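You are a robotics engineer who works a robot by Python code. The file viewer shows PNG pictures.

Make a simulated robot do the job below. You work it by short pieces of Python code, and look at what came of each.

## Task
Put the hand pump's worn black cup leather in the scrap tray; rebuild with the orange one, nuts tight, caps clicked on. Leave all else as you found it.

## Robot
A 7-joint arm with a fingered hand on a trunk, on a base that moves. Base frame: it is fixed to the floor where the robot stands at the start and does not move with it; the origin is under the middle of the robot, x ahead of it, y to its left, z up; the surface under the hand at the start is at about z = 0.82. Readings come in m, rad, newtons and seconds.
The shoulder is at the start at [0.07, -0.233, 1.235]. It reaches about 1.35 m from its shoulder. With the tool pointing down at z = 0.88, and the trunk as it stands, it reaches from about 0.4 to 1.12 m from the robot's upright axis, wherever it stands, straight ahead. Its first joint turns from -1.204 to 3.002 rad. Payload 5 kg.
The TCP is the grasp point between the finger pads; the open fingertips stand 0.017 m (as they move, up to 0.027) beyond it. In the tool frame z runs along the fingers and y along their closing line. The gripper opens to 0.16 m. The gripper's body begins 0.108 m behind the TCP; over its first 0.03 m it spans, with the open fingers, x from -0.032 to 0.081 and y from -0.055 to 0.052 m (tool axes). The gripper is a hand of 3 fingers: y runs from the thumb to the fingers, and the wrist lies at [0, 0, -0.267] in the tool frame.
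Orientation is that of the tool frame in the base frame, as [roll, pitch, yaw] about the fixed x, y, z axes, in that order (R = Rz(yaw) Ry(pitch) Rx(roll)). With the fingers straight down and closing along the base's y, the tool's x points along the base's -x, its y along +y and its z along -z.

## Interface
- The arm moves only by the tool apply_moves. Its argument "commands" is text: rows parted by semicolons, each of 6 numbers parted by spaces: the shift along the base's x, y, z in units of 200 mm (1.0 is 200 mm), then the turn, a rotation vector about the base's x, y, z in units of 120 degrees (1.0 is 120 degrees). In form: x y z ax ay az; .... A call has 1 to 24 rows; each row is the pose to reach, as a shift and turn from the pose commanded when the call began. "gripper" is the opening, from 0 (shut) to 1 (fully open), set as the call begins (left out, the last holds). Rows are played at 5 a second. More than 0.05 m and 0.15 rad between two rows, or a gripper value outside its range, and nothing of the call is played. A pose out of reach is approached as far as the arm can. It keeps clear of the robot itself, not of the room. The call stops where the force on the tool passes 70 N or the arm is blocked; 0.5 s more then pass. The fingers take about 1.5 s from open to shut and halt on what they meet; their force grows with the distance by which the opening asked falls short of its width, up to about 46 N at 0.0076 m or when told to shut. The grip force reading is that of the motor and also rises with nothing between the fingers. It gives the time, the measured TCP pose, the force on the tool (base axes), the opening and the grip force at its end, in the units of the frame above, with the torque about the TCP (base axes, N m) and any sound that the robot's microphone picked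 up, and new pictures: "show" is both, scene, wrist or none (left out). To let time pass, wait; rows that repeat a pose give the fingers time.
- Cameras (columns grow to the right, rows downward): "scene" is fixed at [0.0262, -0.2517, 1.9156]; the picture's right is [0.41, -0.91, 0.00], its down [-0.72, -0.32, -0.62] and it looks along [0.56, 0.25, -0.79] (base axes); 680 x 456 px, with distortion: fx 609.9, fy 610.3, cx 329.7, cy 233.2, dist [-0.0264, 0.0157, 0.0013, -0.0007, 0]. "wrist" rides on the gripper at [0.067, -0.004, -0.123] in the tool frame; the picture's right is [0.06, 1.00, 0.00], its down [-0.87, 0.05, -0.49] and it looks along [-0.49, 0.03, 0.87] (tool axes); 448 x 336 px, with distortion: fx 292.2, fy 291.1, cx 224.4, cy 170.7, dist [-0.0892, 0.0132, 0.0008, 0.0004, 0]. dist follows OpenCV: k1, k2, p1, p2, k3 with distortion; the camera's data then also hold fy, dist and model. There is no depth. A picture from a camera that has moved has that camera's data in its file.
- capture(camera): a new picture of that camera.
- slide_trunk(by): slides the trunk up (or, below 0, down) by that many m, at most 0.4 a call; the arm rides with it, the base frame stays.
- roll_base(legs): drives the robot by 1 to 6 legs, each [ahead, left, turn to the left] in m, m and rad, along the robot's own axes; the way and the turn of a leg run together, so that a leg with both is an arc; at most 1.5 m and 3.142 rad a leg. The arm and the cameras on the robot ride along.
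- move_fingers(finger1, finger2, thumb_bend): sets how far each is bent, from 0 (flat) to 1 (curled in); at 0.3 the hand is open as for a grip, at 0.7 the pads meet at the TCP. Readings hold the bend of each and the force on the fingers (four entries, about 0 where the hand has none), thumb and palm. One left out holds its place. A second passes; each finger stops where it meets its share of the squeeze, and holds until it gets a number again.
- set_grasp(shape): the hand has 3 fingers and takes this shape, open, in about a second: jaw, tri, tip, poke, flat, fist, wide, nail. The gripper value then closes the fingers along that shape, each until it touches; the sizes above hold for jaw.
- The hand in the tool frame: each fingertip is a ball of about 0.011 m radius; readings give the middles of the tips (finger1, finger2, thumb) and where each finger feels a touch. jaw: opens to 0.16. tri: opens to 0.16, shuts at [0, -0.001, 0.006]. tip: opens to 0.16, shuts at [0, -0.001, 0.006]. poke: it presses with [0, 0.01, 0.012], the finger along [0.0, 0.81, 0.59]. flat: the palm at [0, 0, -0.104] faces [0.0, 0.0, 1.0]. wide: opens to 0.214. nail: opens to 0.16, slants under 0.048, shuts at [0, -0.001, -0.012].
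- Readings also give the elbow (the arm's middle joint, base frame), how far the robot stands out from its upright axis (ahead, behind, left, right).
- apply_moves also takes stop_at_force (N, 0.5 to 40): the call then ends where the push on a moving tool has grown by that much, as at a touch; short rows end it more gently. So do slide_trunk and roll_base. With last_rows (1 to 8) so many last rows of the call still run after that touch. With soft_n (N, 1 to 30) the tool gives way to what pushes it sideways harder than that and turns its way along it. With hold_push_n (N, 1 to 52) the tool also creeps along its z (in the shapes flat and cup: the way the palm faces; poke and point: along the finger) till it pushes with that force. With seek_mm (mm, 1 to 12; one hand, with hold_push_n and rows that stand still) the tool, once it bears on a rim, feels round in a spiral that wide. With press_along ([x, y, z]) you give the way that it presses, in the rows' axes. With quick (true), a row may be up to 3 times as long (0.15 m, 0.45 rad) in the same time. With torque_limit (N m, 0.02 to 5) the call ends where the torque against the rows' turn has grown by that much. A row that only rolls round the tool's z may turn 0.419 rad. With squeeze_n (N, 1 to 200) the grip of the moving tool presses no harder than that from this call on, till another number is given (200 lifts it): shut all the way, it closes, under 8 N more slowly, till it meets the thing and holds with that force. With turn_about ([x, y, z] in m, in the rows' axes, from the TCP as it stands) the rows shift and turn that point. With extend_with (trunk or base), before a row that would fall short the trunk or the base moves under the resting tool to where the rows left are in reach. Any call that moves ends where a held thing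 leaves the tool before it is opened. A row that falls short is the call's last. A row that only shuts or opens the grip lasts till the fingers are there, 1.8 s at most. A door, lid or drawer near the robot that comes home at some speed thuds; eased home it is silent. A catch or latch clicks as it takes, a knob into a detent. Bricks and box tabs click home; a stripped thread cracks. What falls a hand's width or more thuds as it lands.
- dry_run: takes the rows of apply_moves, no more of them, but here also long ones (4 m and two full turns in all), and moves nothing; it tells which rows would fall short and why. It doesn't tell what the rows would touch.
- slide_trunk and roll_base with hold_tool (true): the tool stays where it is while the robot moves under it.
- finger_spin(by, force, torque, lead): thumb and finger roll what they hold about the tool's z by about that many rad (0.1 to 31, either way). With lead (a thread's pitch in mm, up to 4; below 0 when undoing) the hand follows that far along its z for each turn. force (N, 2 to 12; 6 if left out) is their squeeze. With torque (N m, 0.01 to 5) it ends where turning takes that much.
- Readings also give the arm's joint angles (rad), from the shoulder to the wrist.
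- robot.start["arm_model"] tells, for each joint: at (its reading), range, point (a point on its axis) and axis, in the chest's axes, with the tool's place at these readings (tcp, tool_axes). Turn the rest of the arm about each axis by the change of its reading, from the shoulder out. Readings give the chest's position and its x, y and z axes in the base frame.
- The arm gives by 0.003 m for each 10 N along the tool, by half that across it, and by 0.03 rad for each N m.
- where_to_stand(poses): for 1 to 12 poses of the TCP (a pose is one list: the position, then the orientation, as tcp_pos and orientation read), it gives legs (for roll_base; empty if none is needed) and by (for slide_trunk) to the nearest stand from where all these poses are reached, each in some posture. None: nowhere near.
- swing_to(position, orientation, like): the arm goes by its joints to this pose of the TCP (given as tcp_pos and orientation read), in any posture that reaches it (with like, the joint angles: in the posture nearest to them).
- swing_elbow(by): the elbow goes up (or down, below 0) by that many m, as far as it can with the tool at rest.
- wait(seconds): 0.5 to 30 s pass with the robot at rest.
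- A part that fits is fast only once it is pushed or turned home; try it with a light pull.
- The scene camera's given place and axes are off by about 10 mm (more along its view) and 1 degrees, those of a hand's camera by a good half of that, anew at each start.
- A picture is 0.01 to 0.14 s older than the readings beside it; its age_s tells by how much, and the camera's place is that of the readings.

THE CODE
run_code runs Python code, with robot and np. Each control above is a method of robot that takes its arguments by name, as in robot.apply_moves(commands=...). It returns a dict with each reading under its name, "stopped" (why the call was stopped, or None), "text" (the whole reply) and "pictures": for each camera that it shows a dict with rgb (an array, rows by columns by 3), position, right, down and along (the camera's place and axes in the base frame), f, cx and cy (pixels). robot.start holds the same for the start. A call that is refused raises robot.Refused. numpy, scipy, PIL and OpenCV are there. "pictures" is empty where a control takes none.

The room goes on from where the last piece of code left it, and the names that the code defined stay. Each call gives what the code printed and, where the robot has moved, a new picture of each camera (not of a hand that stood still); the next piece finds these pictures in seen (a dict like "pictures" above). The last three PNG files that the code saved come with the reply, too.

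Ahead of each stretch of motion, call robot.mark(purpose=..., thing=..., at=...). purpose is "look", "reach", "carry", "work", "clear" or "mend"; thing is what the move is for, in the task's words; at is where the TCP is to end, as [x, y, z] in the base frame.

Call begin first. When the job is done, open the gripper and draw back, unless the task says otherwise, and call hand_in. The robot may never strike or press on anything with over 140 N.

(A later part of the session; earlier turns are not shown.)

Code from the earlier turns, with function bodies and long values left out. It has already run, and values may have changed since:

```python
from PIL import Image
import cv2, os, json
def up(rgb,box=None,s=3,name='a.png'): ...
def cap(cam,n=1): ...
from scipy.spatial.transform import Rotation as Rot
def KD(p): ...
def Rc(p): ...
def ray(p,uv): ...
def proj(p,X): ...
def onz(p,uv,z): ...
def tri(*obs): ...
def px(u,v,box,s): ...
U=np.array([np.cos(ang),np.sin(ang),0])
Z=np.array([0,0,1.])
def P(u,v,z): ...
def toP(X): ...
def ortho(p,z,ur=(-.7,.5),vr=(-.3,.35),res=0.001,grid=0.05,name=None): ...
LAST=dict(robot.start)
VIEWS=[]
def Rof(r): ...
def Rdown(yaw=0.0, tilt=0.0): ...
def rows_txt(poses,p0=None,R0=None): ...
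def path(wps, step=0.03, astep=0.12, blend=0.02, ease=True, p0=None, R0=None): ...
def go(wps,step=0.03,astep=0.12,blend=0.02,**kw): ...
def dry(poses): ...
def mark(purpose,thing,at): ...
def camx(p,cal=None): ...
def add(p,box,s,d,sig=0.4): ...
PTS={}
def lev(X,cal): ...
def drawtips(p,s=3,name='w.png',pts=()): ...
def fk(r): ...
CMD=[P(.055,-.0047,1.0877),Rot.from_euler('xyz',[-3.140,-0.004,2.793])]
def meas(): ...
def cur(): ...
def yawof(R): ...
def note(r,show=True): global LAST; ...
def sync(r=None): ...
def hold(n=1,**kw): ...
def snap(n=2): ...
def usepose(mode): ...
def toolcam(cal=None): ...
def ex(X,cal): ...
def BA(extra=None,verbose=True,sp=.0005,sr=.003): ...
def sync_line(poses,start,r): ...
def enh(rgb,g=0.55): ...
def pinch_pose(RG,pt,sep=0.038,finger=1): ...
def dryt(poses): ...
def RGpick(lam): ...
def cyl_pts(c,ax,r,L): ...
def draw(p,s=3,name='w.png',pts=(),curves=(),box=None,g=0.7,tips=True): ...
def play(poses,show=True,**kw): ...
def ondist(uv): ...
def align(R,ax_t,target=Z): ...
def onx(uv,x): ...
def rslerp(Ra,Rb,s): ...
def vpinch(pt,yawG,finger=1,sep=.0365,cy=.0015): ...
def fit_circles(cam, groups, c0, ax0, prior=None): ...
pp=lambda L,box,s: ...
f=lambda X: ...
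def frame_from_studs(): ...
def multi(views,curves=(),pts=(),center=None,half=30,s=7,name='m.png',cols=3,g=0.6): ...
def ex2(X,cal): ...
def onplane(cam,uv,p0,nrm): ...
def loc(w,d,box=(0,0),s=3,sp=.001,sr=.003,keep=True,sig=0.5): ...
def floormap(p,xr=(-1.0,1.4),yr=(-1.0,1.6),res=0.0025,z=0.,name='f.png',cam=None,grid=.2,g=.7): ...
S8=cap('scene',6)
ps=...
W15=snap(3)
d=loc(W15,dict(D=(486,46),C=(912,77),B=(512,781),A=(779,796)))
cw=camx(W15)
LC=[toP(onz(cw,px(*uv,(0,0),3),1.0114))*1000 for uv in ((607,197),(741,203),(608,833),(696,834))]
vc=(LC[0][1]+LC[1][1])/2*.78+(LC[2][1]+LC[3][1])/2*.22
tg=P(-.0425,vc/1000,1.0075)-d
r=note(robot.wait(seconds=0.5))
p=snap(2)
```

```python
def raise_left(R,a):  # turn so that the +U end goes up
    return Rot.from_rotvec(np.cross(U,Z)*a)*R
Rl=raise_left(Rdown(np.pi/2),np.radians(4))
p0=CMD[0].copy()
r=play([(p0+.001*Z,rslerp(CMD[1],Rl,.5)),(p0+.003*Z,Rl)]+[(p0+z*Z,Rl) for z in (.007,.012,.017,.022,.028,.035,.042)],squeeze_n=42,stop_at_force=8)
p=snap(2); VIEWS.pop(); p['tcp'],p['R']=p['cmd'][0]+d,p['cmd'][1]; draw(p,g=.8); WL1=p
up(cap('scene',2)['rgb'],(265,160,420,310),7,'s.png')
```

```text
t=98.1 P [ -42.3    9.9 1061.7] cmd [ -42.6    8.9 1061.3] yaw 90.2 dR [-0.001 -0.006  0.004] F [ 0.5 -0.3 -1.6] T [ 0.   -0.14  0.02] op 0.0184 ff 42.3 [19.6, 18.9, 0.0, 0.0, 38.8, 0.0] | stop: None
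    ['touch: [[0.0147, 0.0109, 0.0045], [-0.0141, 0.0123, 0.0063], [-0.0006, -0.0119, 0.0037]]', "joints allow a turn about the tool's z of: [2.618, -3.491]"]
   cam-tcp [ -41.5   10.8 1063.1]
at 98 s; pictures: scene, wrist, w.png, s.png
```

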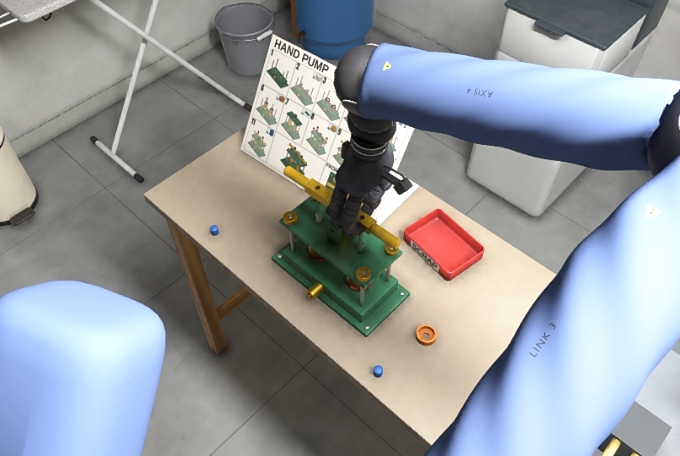

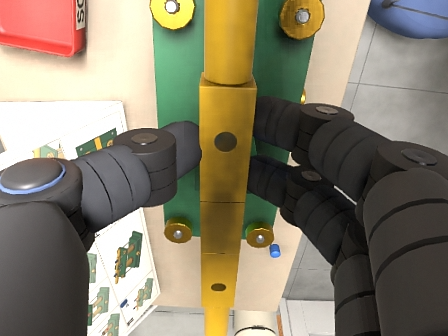

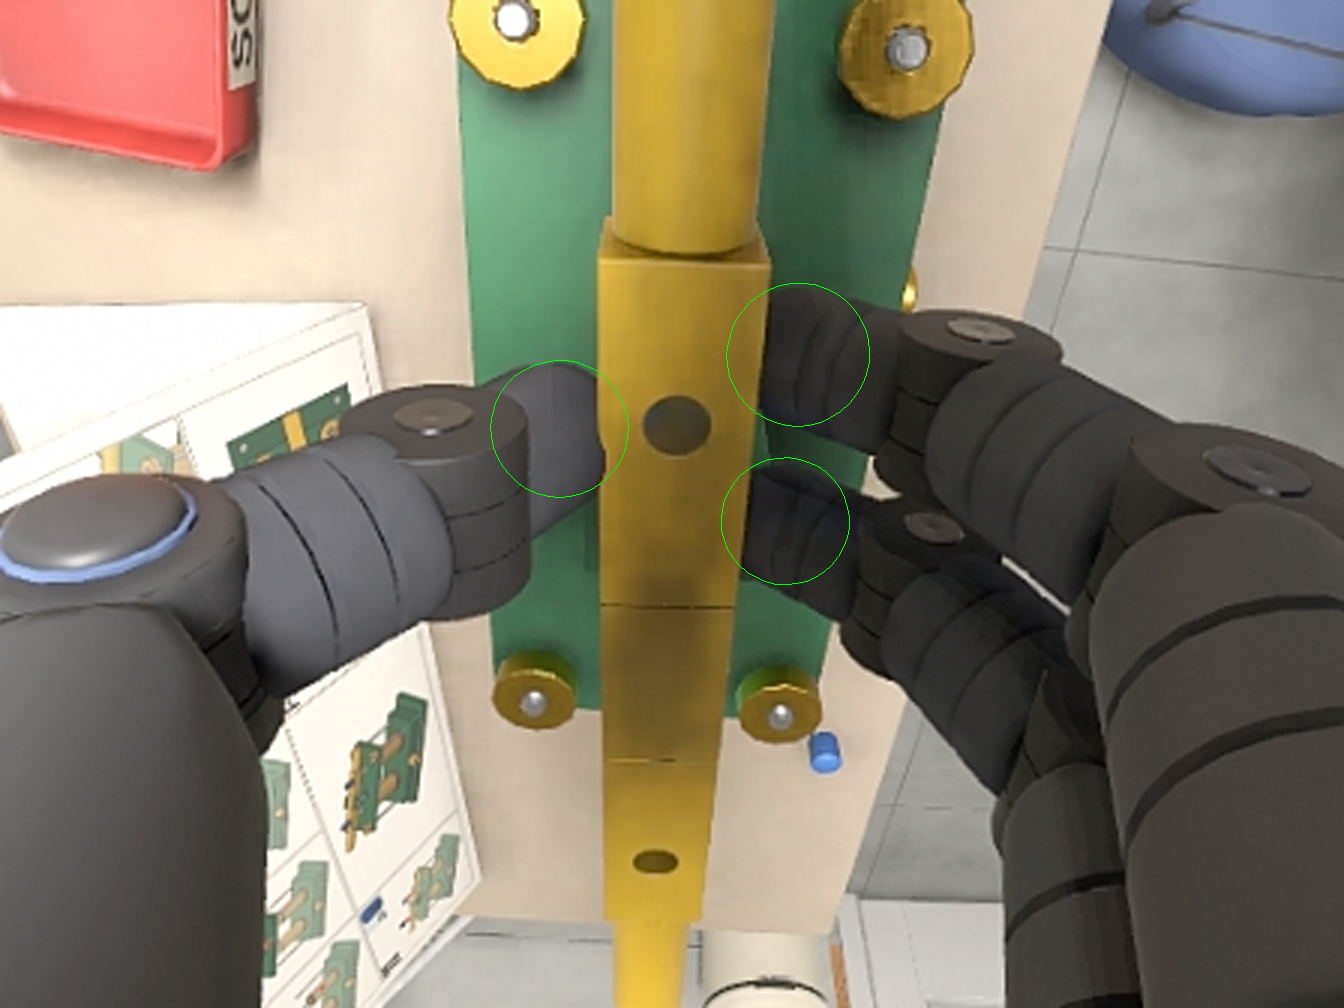

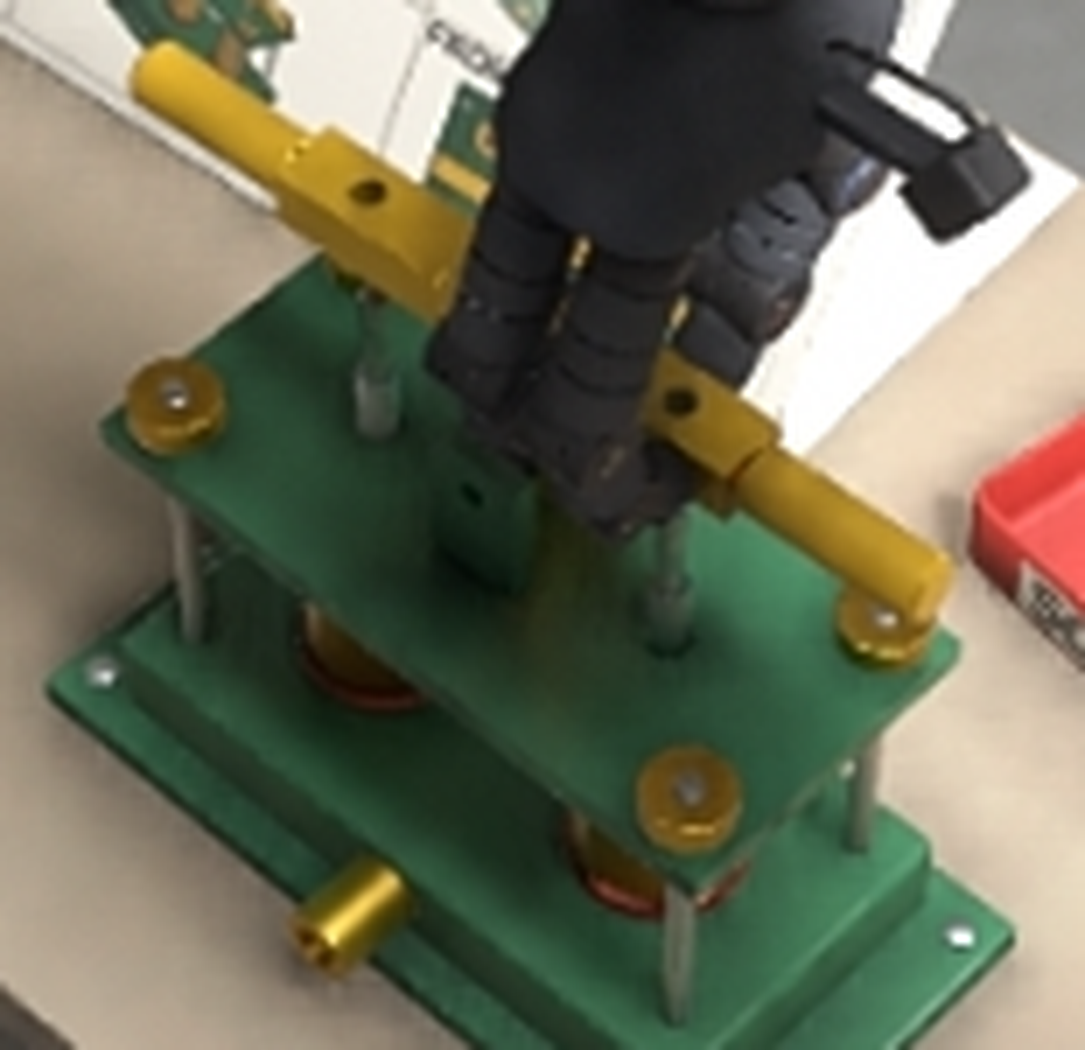

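```python
mark('carry','lever',P(.29,.025,.84))
ps=path([(P(.29,.025,1.062),None),(P(.29,.025,.852),None)],step=.035,blend=.03)
t=dryt(ps); print(len(ps),t)
if t.startswith('every'):
    r=play(ps)
    if not r['stopped']:
        r=go([(P(.29,.025,.832),None)],step=.003,stop_at_force=3.5)
    p=cap('wrist',2); up(enh(p['rgb'],.8),None,3,'w.png')
```

```text
17 every row is in reach
t=102.5 P [289.3  24.4 852.4] cmd [290.  25. 852.] yaw 90.4 dR [-0.005  0.     0.006] F [ 0.2  0.3 -2.8] T [ 0.02 -0.15 -0.07] op 0.0183 ff 42.0 [19.0, 19.8, 0.0, 0.0, 38.6, 0.1] | stop: None
    ['touch: [[0.0148, 0.011, 0.0044], [-0.0157, 0.011, 0.0053], [0.0, -0.0124, 0.0037]]', "joints allow a turn about the tool's z of: [2.967, -3.665]"]
t=104.4 P [290.1  25.2 839.3] cmd [290.   25.  839.3] yaw 90.4 dR [-0.005  0.     0.006] F [ 0.4  0.2 -1.3] T [ 0.01 -0.12  0.  ] op 0.0183 ff 41.6 [20.2, 20.0, 0.0, 0.0, 39.1, 0.0] | stop: stopped in row 7: the force on the tool changed by as much as was asked; the commanded pose now lies on the row's line, as far along as the tool got
    ['touch: [[0.0147, 0.0099, 0.0054], [-0.0156, 0.0113, 0.0064], [-0.0001, -0.0117, 0.0043]]', "joints allow a turn about the tool's z of: [2.967, -3.665]", "stopped in row 7: the force on the tool changed by as much as was asked; the commanded pose now lies on the row's line, as far along as the tool got"]
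at 104 s; pictures: scene, wrist, w.png
```

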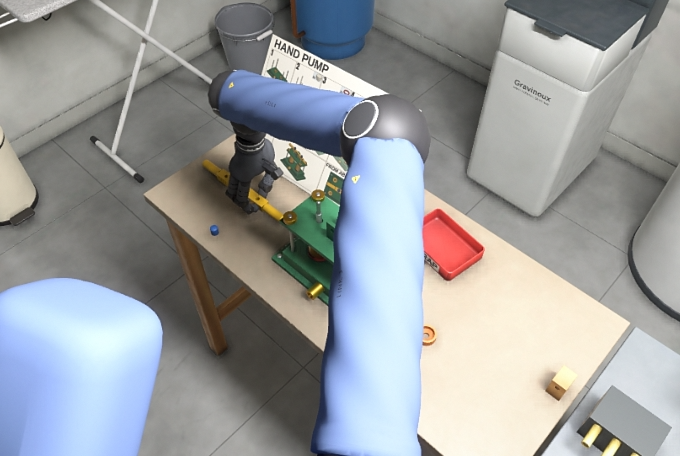

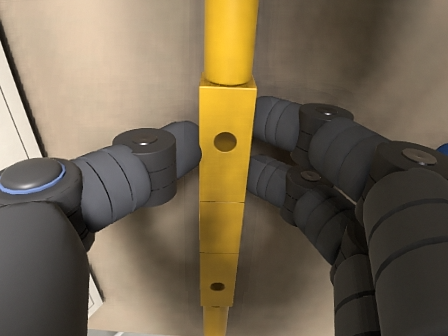

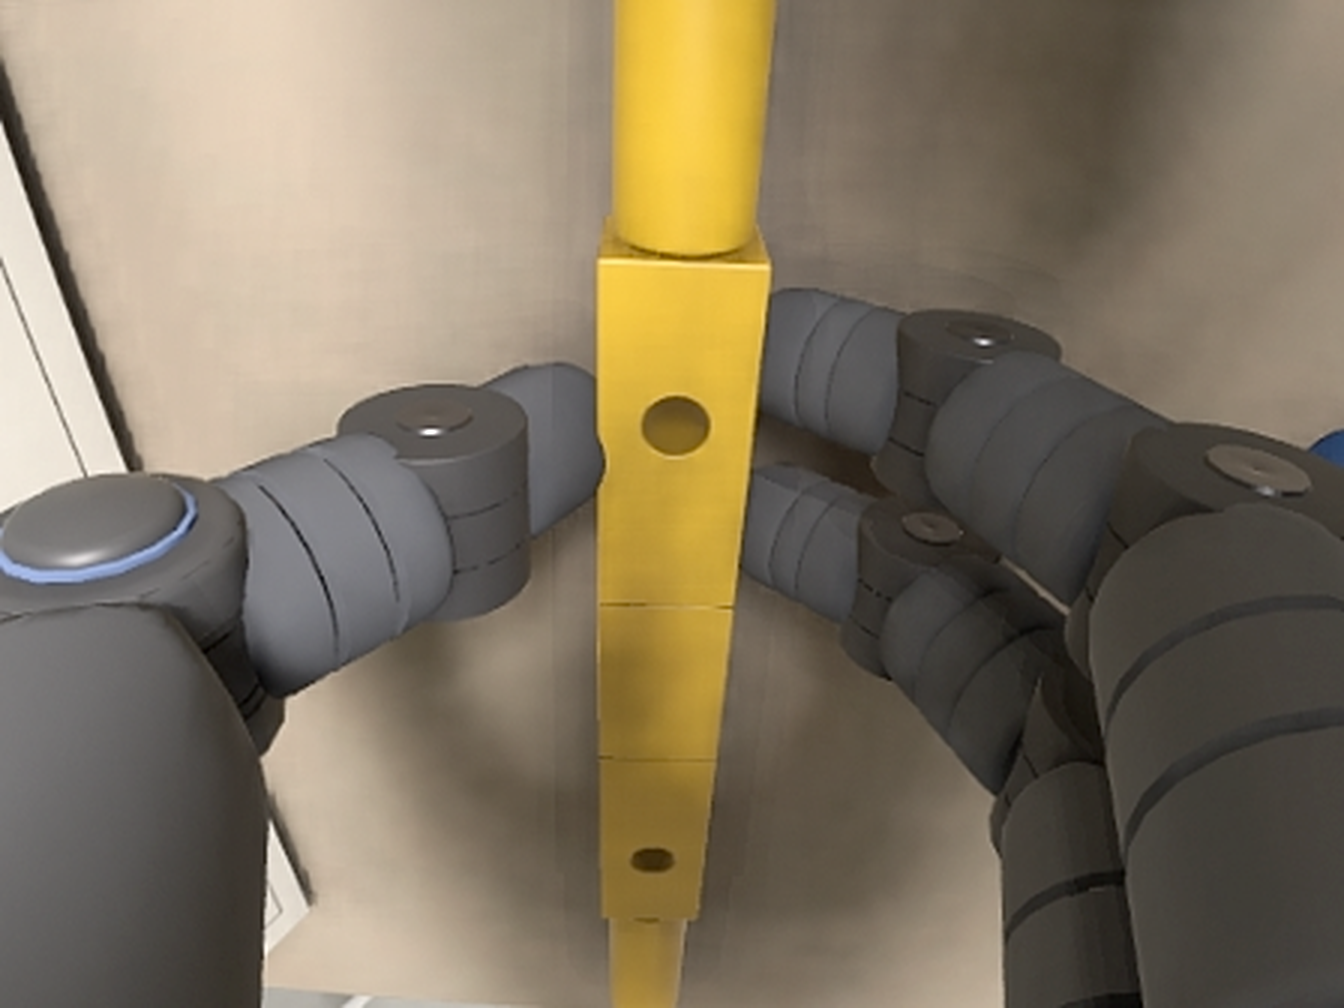

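```python
LEVPARK=cur()
mark('clear','lever',P(.29,.025,.9))
r=play([(CMD[0]+.0005*Z,CMD[1])]*2,gripper=0.22)
p=cap('wrist',2); up(enh(p['rgb'],.8),None,2,'w0.png')
NUT={k:PTS[k]*[1,1,0] for k in 'ABCD'}
Y0=dict(A=66,B=-20,C=-5,D=80)
RY=lambda deg:Rdown(np.radians(deg))
mark('reach','near-left nut',NUT['A']+.988*Z)
ps=path([(P(.29,.025,.90),None),(P(.25,.0,1.03),RY(80)),(NUT['A']+1.045*Z+.02*U,RY(66)),(NUT['A']+1.012*Z,RY(66))],step=.035,blend=.02)
t=dryt(ps); print(len(ps),t)
if t.startswith('every'):
    r=play(ps); print(r['fingertips'])
    W16=snap(3); W16['tcp'],W16['R']=W16['cmd']
    draw(W16,g=0.8,pts=list(PTS.values()))
```

```text
t=105.8 P [288.5  24.8 839.9] cmd [290.   25.  839.8] yaw 90.3 dR [-0.003  0.003  0.005] F [-0.7 -0.1 -0.2] T [ 0.01 -0.01  0.04] op 0.0365 ff 0.0 [0.2, 0.1, 0.0, 0.0, 0.1, 0.0] | stop: None
    ["joints allow a turn about the tool's z of: [2.967, -3.665]"]
12 every row is in reach
t=109.4 P [ 102.2  -32.4 1010.7] cmd [ 101.4  -33.6 1012. ] yaw 66.4 dR [0.001 0.002 0.007] F [-0.5 -0.3  0.7] T [ 0.01 -0.   -0.02] op 0.0375 ff 0.1 [0.0, 0.1, 0.0, 0.1, 0.0, 0.0] | stop: None
    ["joints allow a turn about the tool's z of: [2.269, -4.189]"]
[[0.0147, 0.0279, 0.0061], [-0.0145, 0.0284, 0.0053], [0.0002, -0.0297, 0.0041]]
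   cam-tcp [ 102.4  -31.2 1011. ]
at 109 s; pictures: scene, wrist, w0.png, w.png
```

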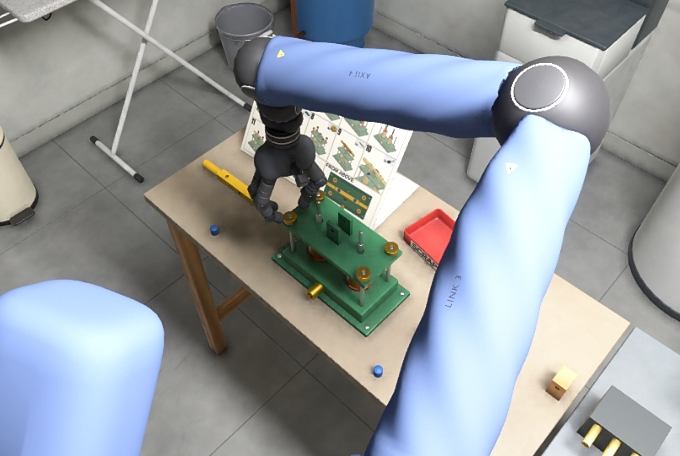

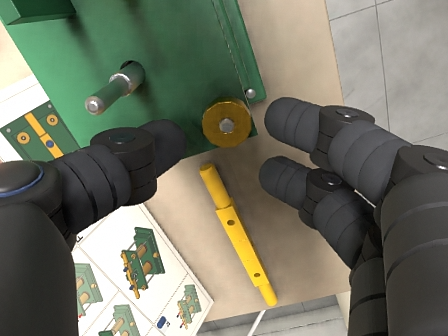

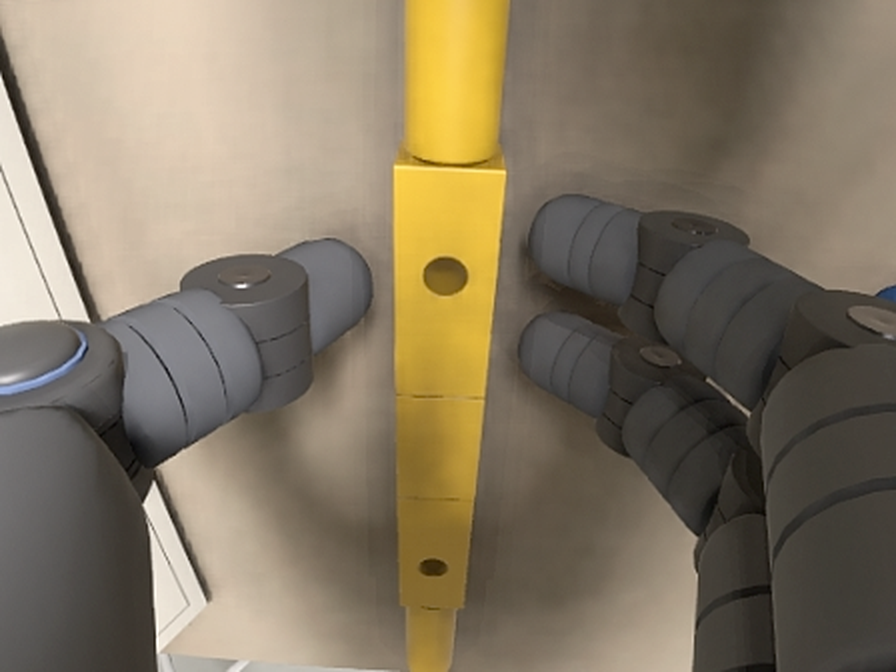

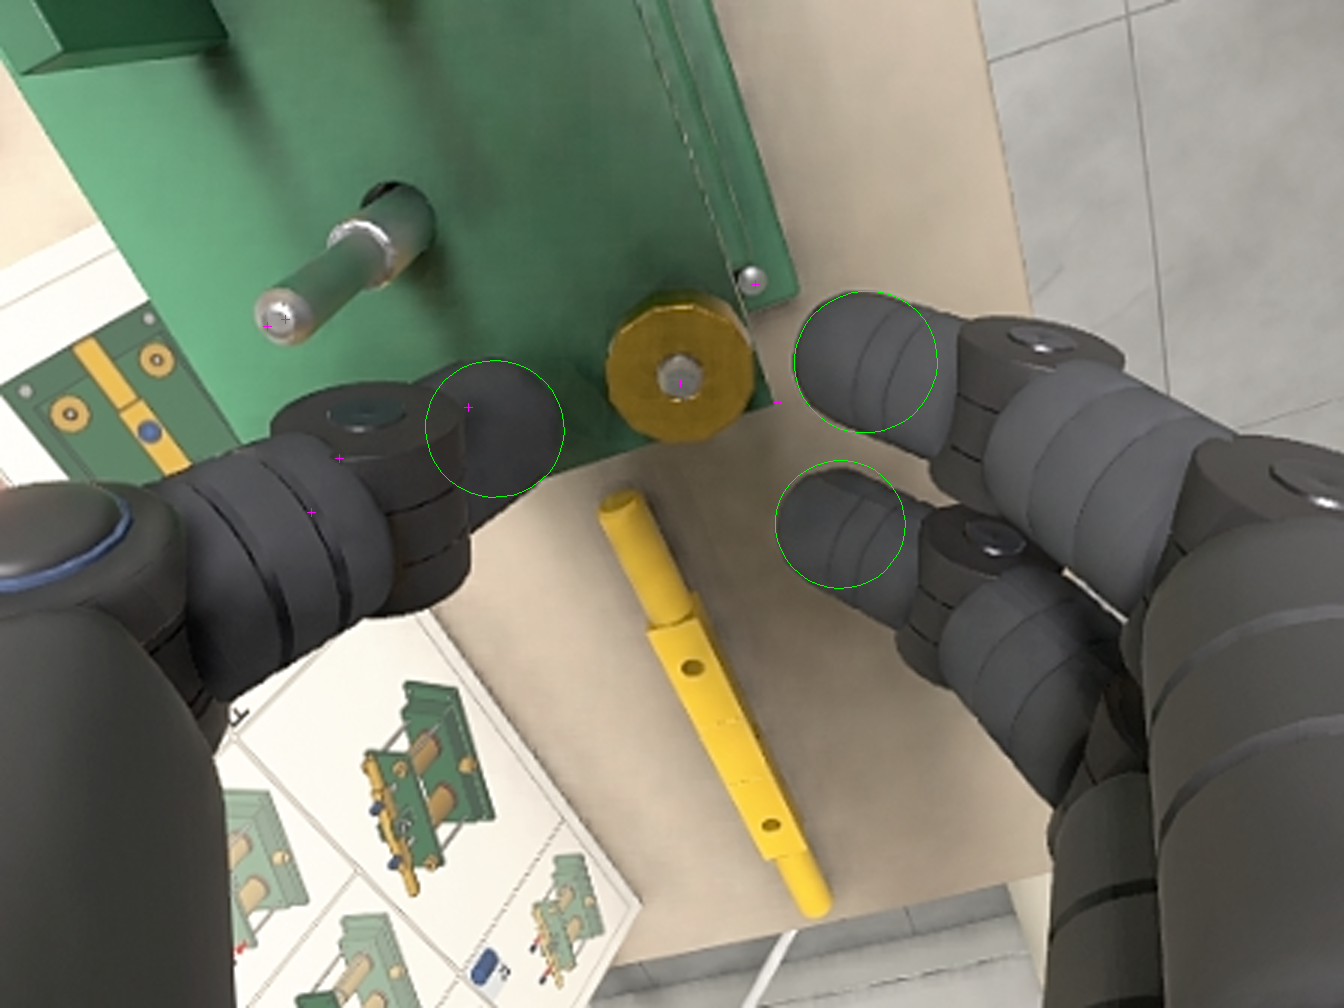

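```python
d=loc(W16,dict(A=(680,376),sNL=(752,280),pNL=(776,404)))
cw=camx(W16); print('stud',toP(onz(cw,px(680,376,(0,0),3),PTS['A'][2]))*1000)
c=NUT['A']-d*[1,1,0]
r=go([(c+1.0*Z,None),(c+.980*Z,None)],step=.004,blend=.002,stop_at_force=2.2)
p=snap(2); p['tcp'],p['R']=p['cmd'][0]+d,p['cmd'][1]; W17=p
draw(p,g=.7,pts=[PTS['A']],curves=cyl_pts(NUT['A']+.970*Z,Z,.014,.0105),box=(130,60,330,220),s=6)
```

```text
loc d [ 0.7  0.2 -0.1] [0.0013 0.0015 0.0017] res px [-0.2  1.3  0.5  0.5 -0.  -1.7]
stud [100.7289 -33.99   983.4847]
t=111.7 P [100.8 -32.8 982.1] cmd [100.7 -33.8 980. ] yaw 66.4 dR [-0.006  0.004  0.007] F [-0.8  0.7  4.5] T [-0.14 -0.08 -0.03] op 0.0386 ff 0.0 [0.0, 0.1, 0.1, 0.0, 0.6, 0.0] | stop: None
    ['touch: [-, -, [-0.0002, -0.0346, 0.0185]]', "joints allow a turn about the tool's z of: [2.269, -4.014]"]
   cam-tcp [101.7 -31.5 985.1]
at 112 s; pictures: scene, wrist, w.png
```

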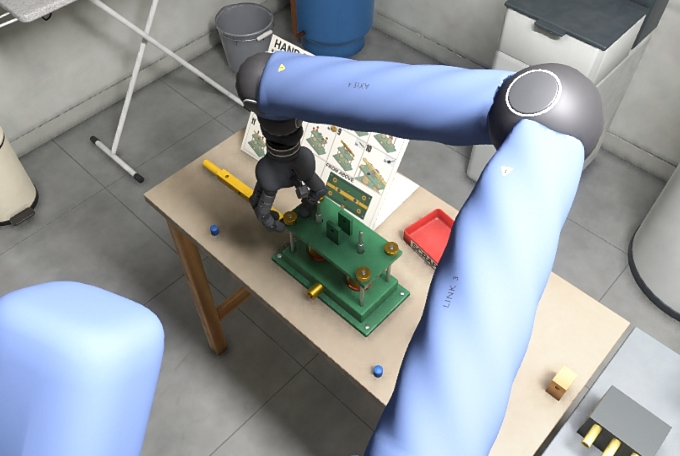

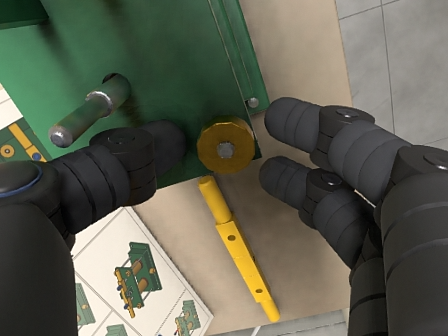

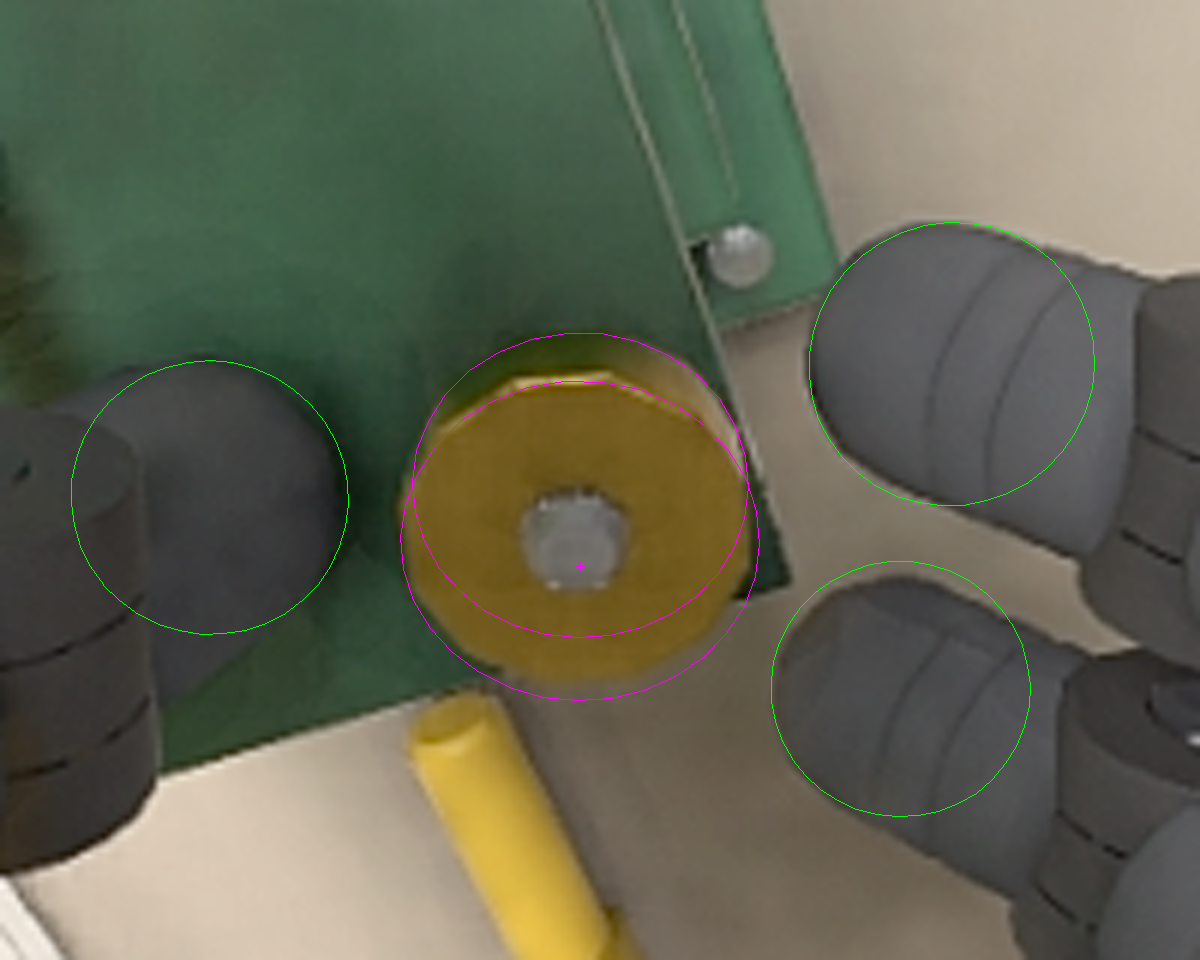

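```python
c=P(.1003,-.0338,0)
def grip(sq,z=None,n=1):
    p=cur()
    r=play([(p[0] if z is None else p[0]*[1,1,0]+z*Z,p[1])],gripper=0.0,squeeze_n=sq,show=False)
    return hold(n)
r=play([(c+.984*Z,RY(66))],show=False)
r=grip(30); print(r['fingertips'])
p=snap(2); VIEWS.pop(); p['tcp'],p['R']=p['cmd'][0]+d,p['cmd'][1]; draw(p,g=.7,box=(130,60,330,220),s=5,name='w0.png')
mark('work','near-left nut',c+.984*Z)
if min(r['finger forces'][0],r['finger forces'][1],r['finger forces'][4])>5:
    r=play([(c+.984*Z,RY(66+a)) for a in (3,7,12,18,25)],torque_limit=1.2)
    p=snap(2); VIEWS.pop(); p['tcp'],p['R']=p['cmd'][0]+d,p['cmd'][1]; draw(p,g=.7,box=(130,60,330,220),s=5)
```

```text
t=114.4 P [100.5 -33.1 984.4] cmd [100.3 -33.8 984. ] yaw 66.3 dR [0.002 0.003 0.006] F [-0.5  1.2  2.2] T [ 0.01  0.03 -0.02] op 0.0114 ff 11.1 [4.3, 3.5, 0.0, 0.0, 6.3, 0.0] | stop: None
    ['mean force: [-1.31, -1.47, 2.16]', 'touch: [[0.0104, 0.0053, 0.0067], [-0.0123, 0.0084, 0.0048], [-0.0005, -0.0116, 0.0037]]', "joints allow a turn about the tool's z of: [2.269, -4.014]"]
[[0.0152, 0.0105, 0.0062], [-0.0145, 0.0118, 0.0054], [0.0, -0.0183, 0.0041]]
   cam-tcp [101.5 -32.5 984.5]
at 114 s; pictures: scene, wrist, w0.png
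```

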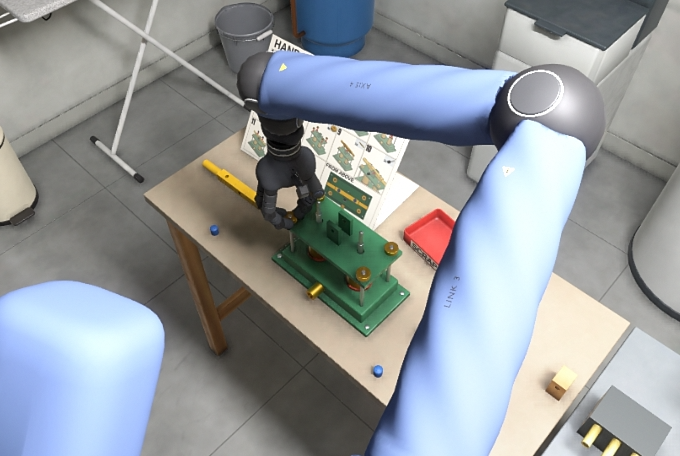

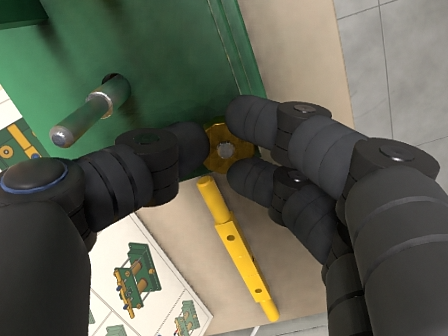

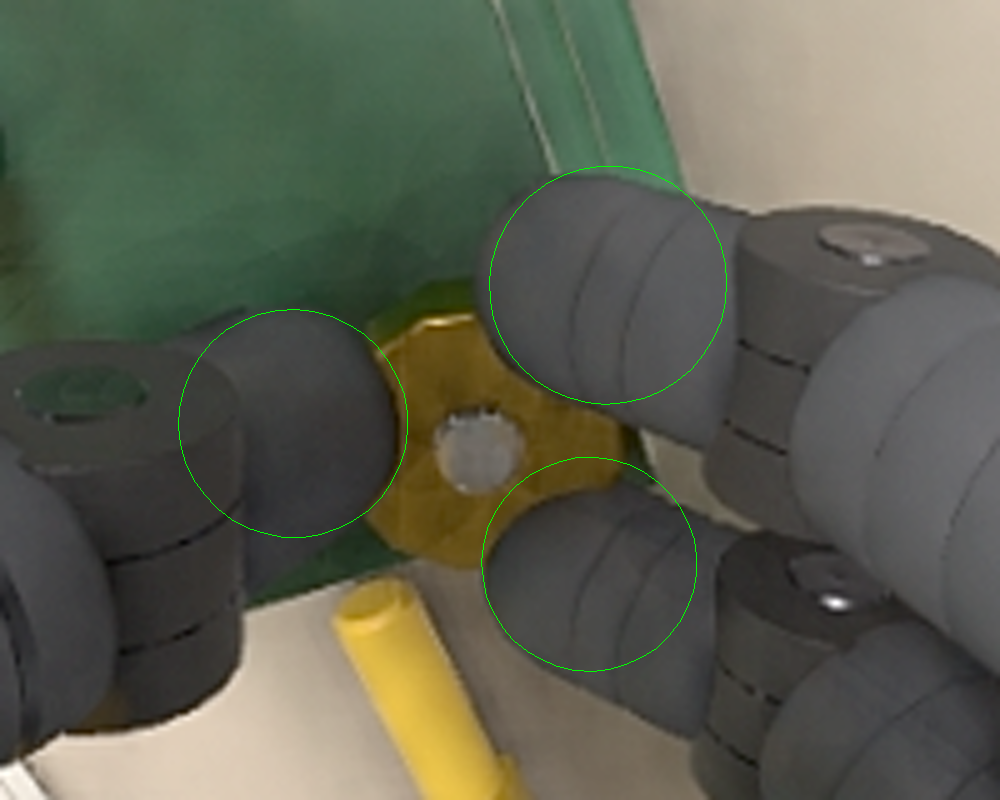

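```python
pA=p
r=play([(c+.984*Z,RY(66+a)) for a in (3,7,11,15)],torque_limit=1.2); print(r['fingertips'])
p=snap(3); VIEWS.pop(); p['tcp'],p['R']=p['cmd'][0]+d,p['cmd'][1]
def side(ps,box,s,name='m.png',g=.6):
    Image.fromarray(np.hstack([cv2.resize(enh(q['rgb'],g)[box[1]:box[3],box[0]:box[2]],None,fx=s,fy=s,interpolation=cv2.INTER_CUBIC) for q in ps])).save(name)
side([pA,p],(185,105,270,190),8)
```

```text
t=115.8 P [100.3 -33.1 984.6] cmd [100.3 -33.8 984. ] yaw 81.2 dR [ 0.002 -0.003  0.003] F [0.1 1.4 0. ] T [ 0.01 -0.04 -0.04] op 0.0087 ff 22.3 [10.8, 10.7, 0.0, 0.1, 17.4, 0.1] | stop: None
    ['touch: [[0.0109, 0.0063, 0.0055], [-0.0131, 0.0079, 0.005], [0.0, -0.0126, 0.0033]]', "joints allow a turn about the tool's z of: [2.443, -3.84]"]
[[0.0151, 0.0086, 0.0065], [-0.0148, 0.0105, 0.0054], [-0.0002, -0.0177, 0.0039]]
   cam-tcp [100.  -32.1 986.1]
at 116 s; pictures: scene, wrist, m.png
```

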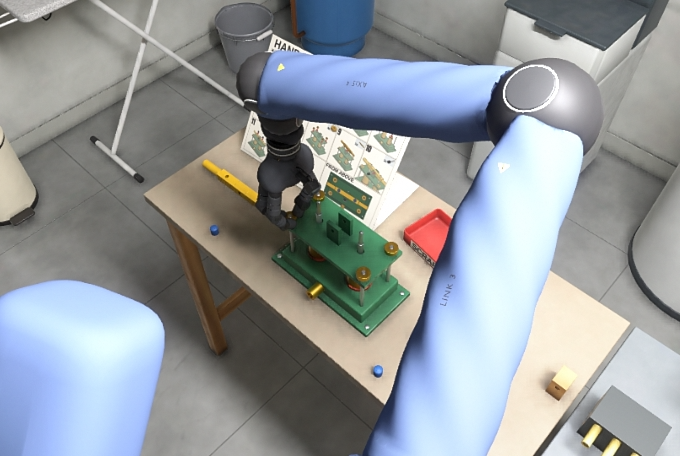

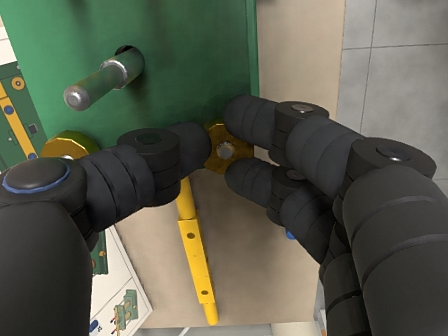

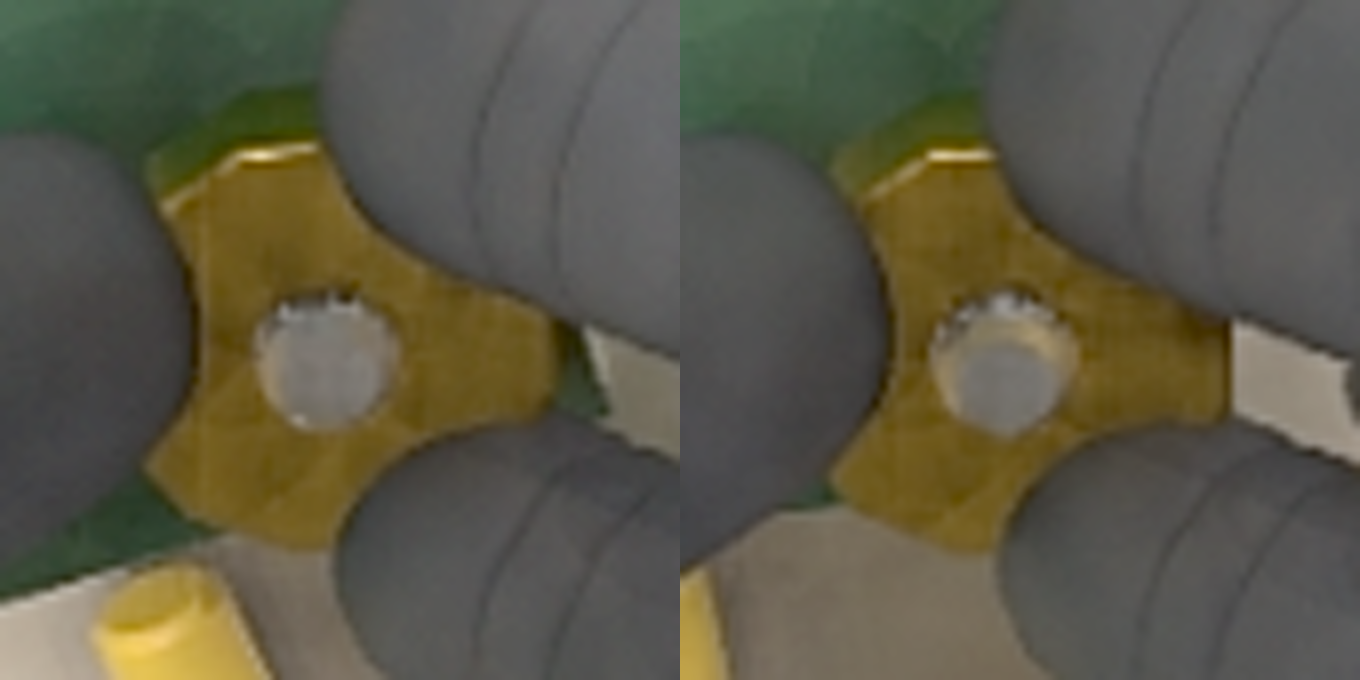

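```python
def yawrows(c,z,y0,y1,first=0):
    n=int(np.ceil(abs(y1-y0)/23.5)); return [(c+z*Z,RY(y0))]*first+[(c+z*Z,RY(y0+(y1-y0)*(i+1)/n)) for i in range(n)]
r=play(yawrows(c,.984,81,186),torque_limit=0.8,squeeze_n=16); print(r['fingertips'])
p1=snap(2); VIEWS.pop()
if not r['stopped']:
    r=play(yawrows(c,.984,186,66,first=1),gripper=0.2,torque_limit=0.5); print(r['fingertips'])
    p=snap(3); VIEWS.pop(); p['tcp'],p['R']=p['cmd'][0]+d,p['cmd'][1]
    side([W17,p],(185,105,270,190),8); up(enh(p1['rgb'],.7),None,2,'w.png')
```

```text
t=117.4 P [101.6 -30.6 984.3] cmd [100.3 -33.8 984. ] yaw -173.8 dR [0.002 0.    0.004] F [ 5.2  6.6 -0.6] T [-0.02 -0.02 -0.01] op 0.0085 ff 16.2 [22.4, 13.4, 0.0, 0.0, 15.9, 0.1] | stop: None
    ['touch: [[0.0102, 0.0082, 0.0079], [-0.0124, 0.0087, 0.0061], [-0.0009, -0.013, 0.0035]]', "joints allow a turn about the tool's z of: [4.363, -1.92]"]
[[0.0145, 0.0035, 0.0042], [-0.015, 0.011, 0.0063], [-0.0002, -0.0177, 0.0039]]
   cam-tcp [103.3 -31.2 985. ]
t=121.3 P [ 99.8 -33.4 985.7] cmd [100.3 -33.8 984. ] yaw 66.2 dR [-0.001  0.005  0.003] F [0.5 0.9 2.4] T [-0.1  -0.01  0.04] op 0.0329 ff 0.0 [0.0, 0.0, 0.1, 0.0, 0.0, 0.0] | stop: None
    ["joints allow a turn about the tool's z of: [2.269, -4.014]"]
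[[0.015, 0.0256, 0.0059], [-0.0141, 0.0261, 0.0058], [-0.0002, -0.0276, 0.0036]]
   cam-tcp [101.6 -30.4 985.6]
at 121 s; pictures: scene, wrist, m.png, w.png
```

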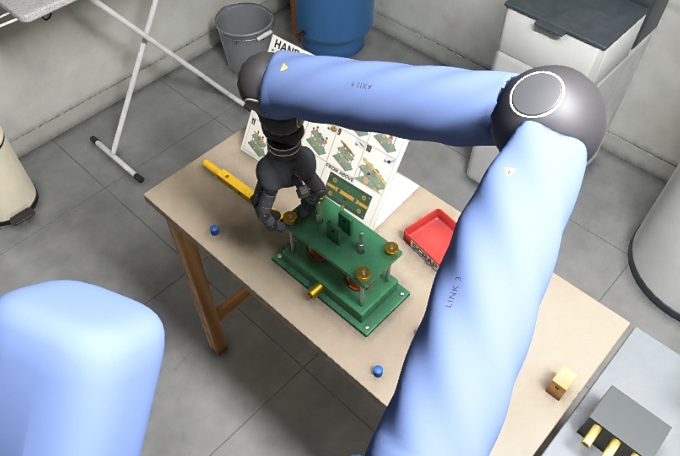

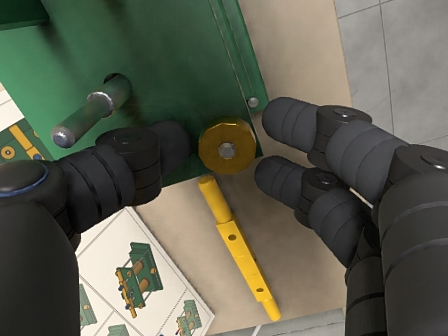

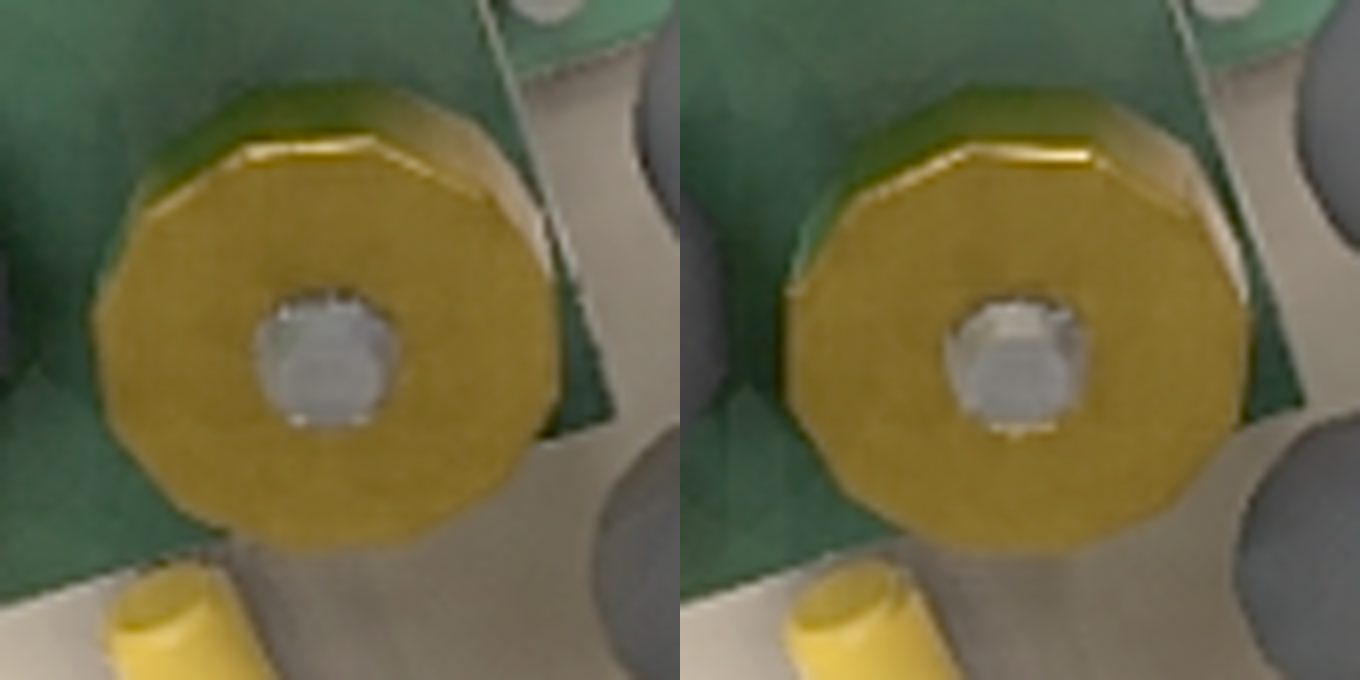

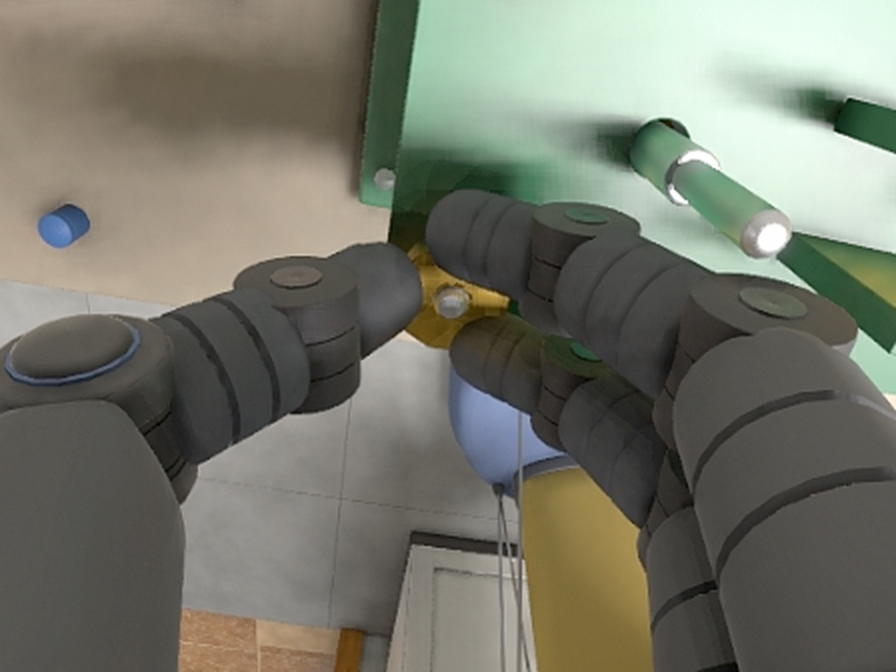

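```python
c=P(.1013,-.0332,0)
def stroke(c,z,y0,y1,sq=10,show=True,tl=0.8):
    return play(yawrows(c,z,y0,y1,first=1),gripper=0.0,squeeze_n=sq,torque_limit=tl,show=show)
def back(c,z,y1,y0,show=True,op=0.17):
    return play(yawrows(c,z,y1,y0,first=1),gripper=op,show=show)
r=play([(c+.9855*Z,RY(66))],show=False)
pz0=cap('wrist',3)
for i in range(2):
    r=stroke(c,.9855,66,186); print(r['fingertips'])
    if r['stopped']: break
    r=back(c,.9855,186,66)
p=snap(3); VIEWS.pop(); side([pz0,p],(185,105,270,190),8)
```

```text
t=124.4 P [101.9 -33.7 985. ] cmd [101.3 -33.2 985.5] yaw -173.6 dR [0.008 0.001 0.007] F [ 1.4 -2.9  0.7] T [ 0.04 -0.05 -0.01] op 0.0183 ff 8.8 [3.0, 6.1, 0.1, 0.1, 9.0, 0.0] | stop: None
    ['touch: [[0.0093, 0.0087, 0.0049], [-0.0094, 0.0104, 0.0059], [-0.001, -0.0127, 0.0049]]', "joints allow a turn about the tool's z of: [4.363, -1.92]"]
[[0.0149, 0.0158, 0.0044], [-0.0144, 0.0145, 0.0059], [-0.0001, -0.0223, 0.0035]]
t=127.4 P [101.7 -33.6 985.4] cmd [101.3 -33.2 985.5] yaw 66.1 dR [-0.003  0.006  0.001] F [0.5 0.2 0.4] T [-0.01 -0.01  0.03] op 0.0274 ff 0.1 [0.1, 0.0, 0.0, 0.0, 0.1, 0.0] | stop: None
    ["joints allow a turn about the tool's z of: [2.269, -4.014]"]
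t=130.0 P [101.9 -33.2 984.5] cmd [101.3 -33.2 985.5] yaw -173.4 dR [ 0.005 -0.002  0.011] F [ 3.1  1.  -0.9] T [-0.03  0.01 -0.02] op 0.0169 ff 10.0 [4.0, 4.5, 0.0, 0.0, 8.2, 0.0] | stop: None
    ['touch: [[0.0092, 0.01, 0.0066], [-0.0105, 0.009, 0.0053], [0.0011, -0.0138, 0.004]]', "joints allow a turn about the tool's z of: [4.363, -1.92]"]
[[0.0147, 0.0128, 0.0065], [-0.0147, 0.0151, 0.0049], [-0.0005, -0.0213, 0.0037]]
t=132.7 P [102.1 -32.6 986.1] cmd [101.3 -33.2 985.5] yaw 66.2 dR [-0.004  0.003  0.003] F [0.4 1.1 0.2] T [0. 0. 0.] op 0.0275 ff 0.1 [0.0, 0.1, 0.0, 0.1, 0.1, 0.1] | stop: None
    ["joints allow a turn about the tool's z of: [2.269, -4.014]"]
   cam-tcp [102.9 -30.5 986.4]
at 133 s; pictures: scene, wrist, m.png
```

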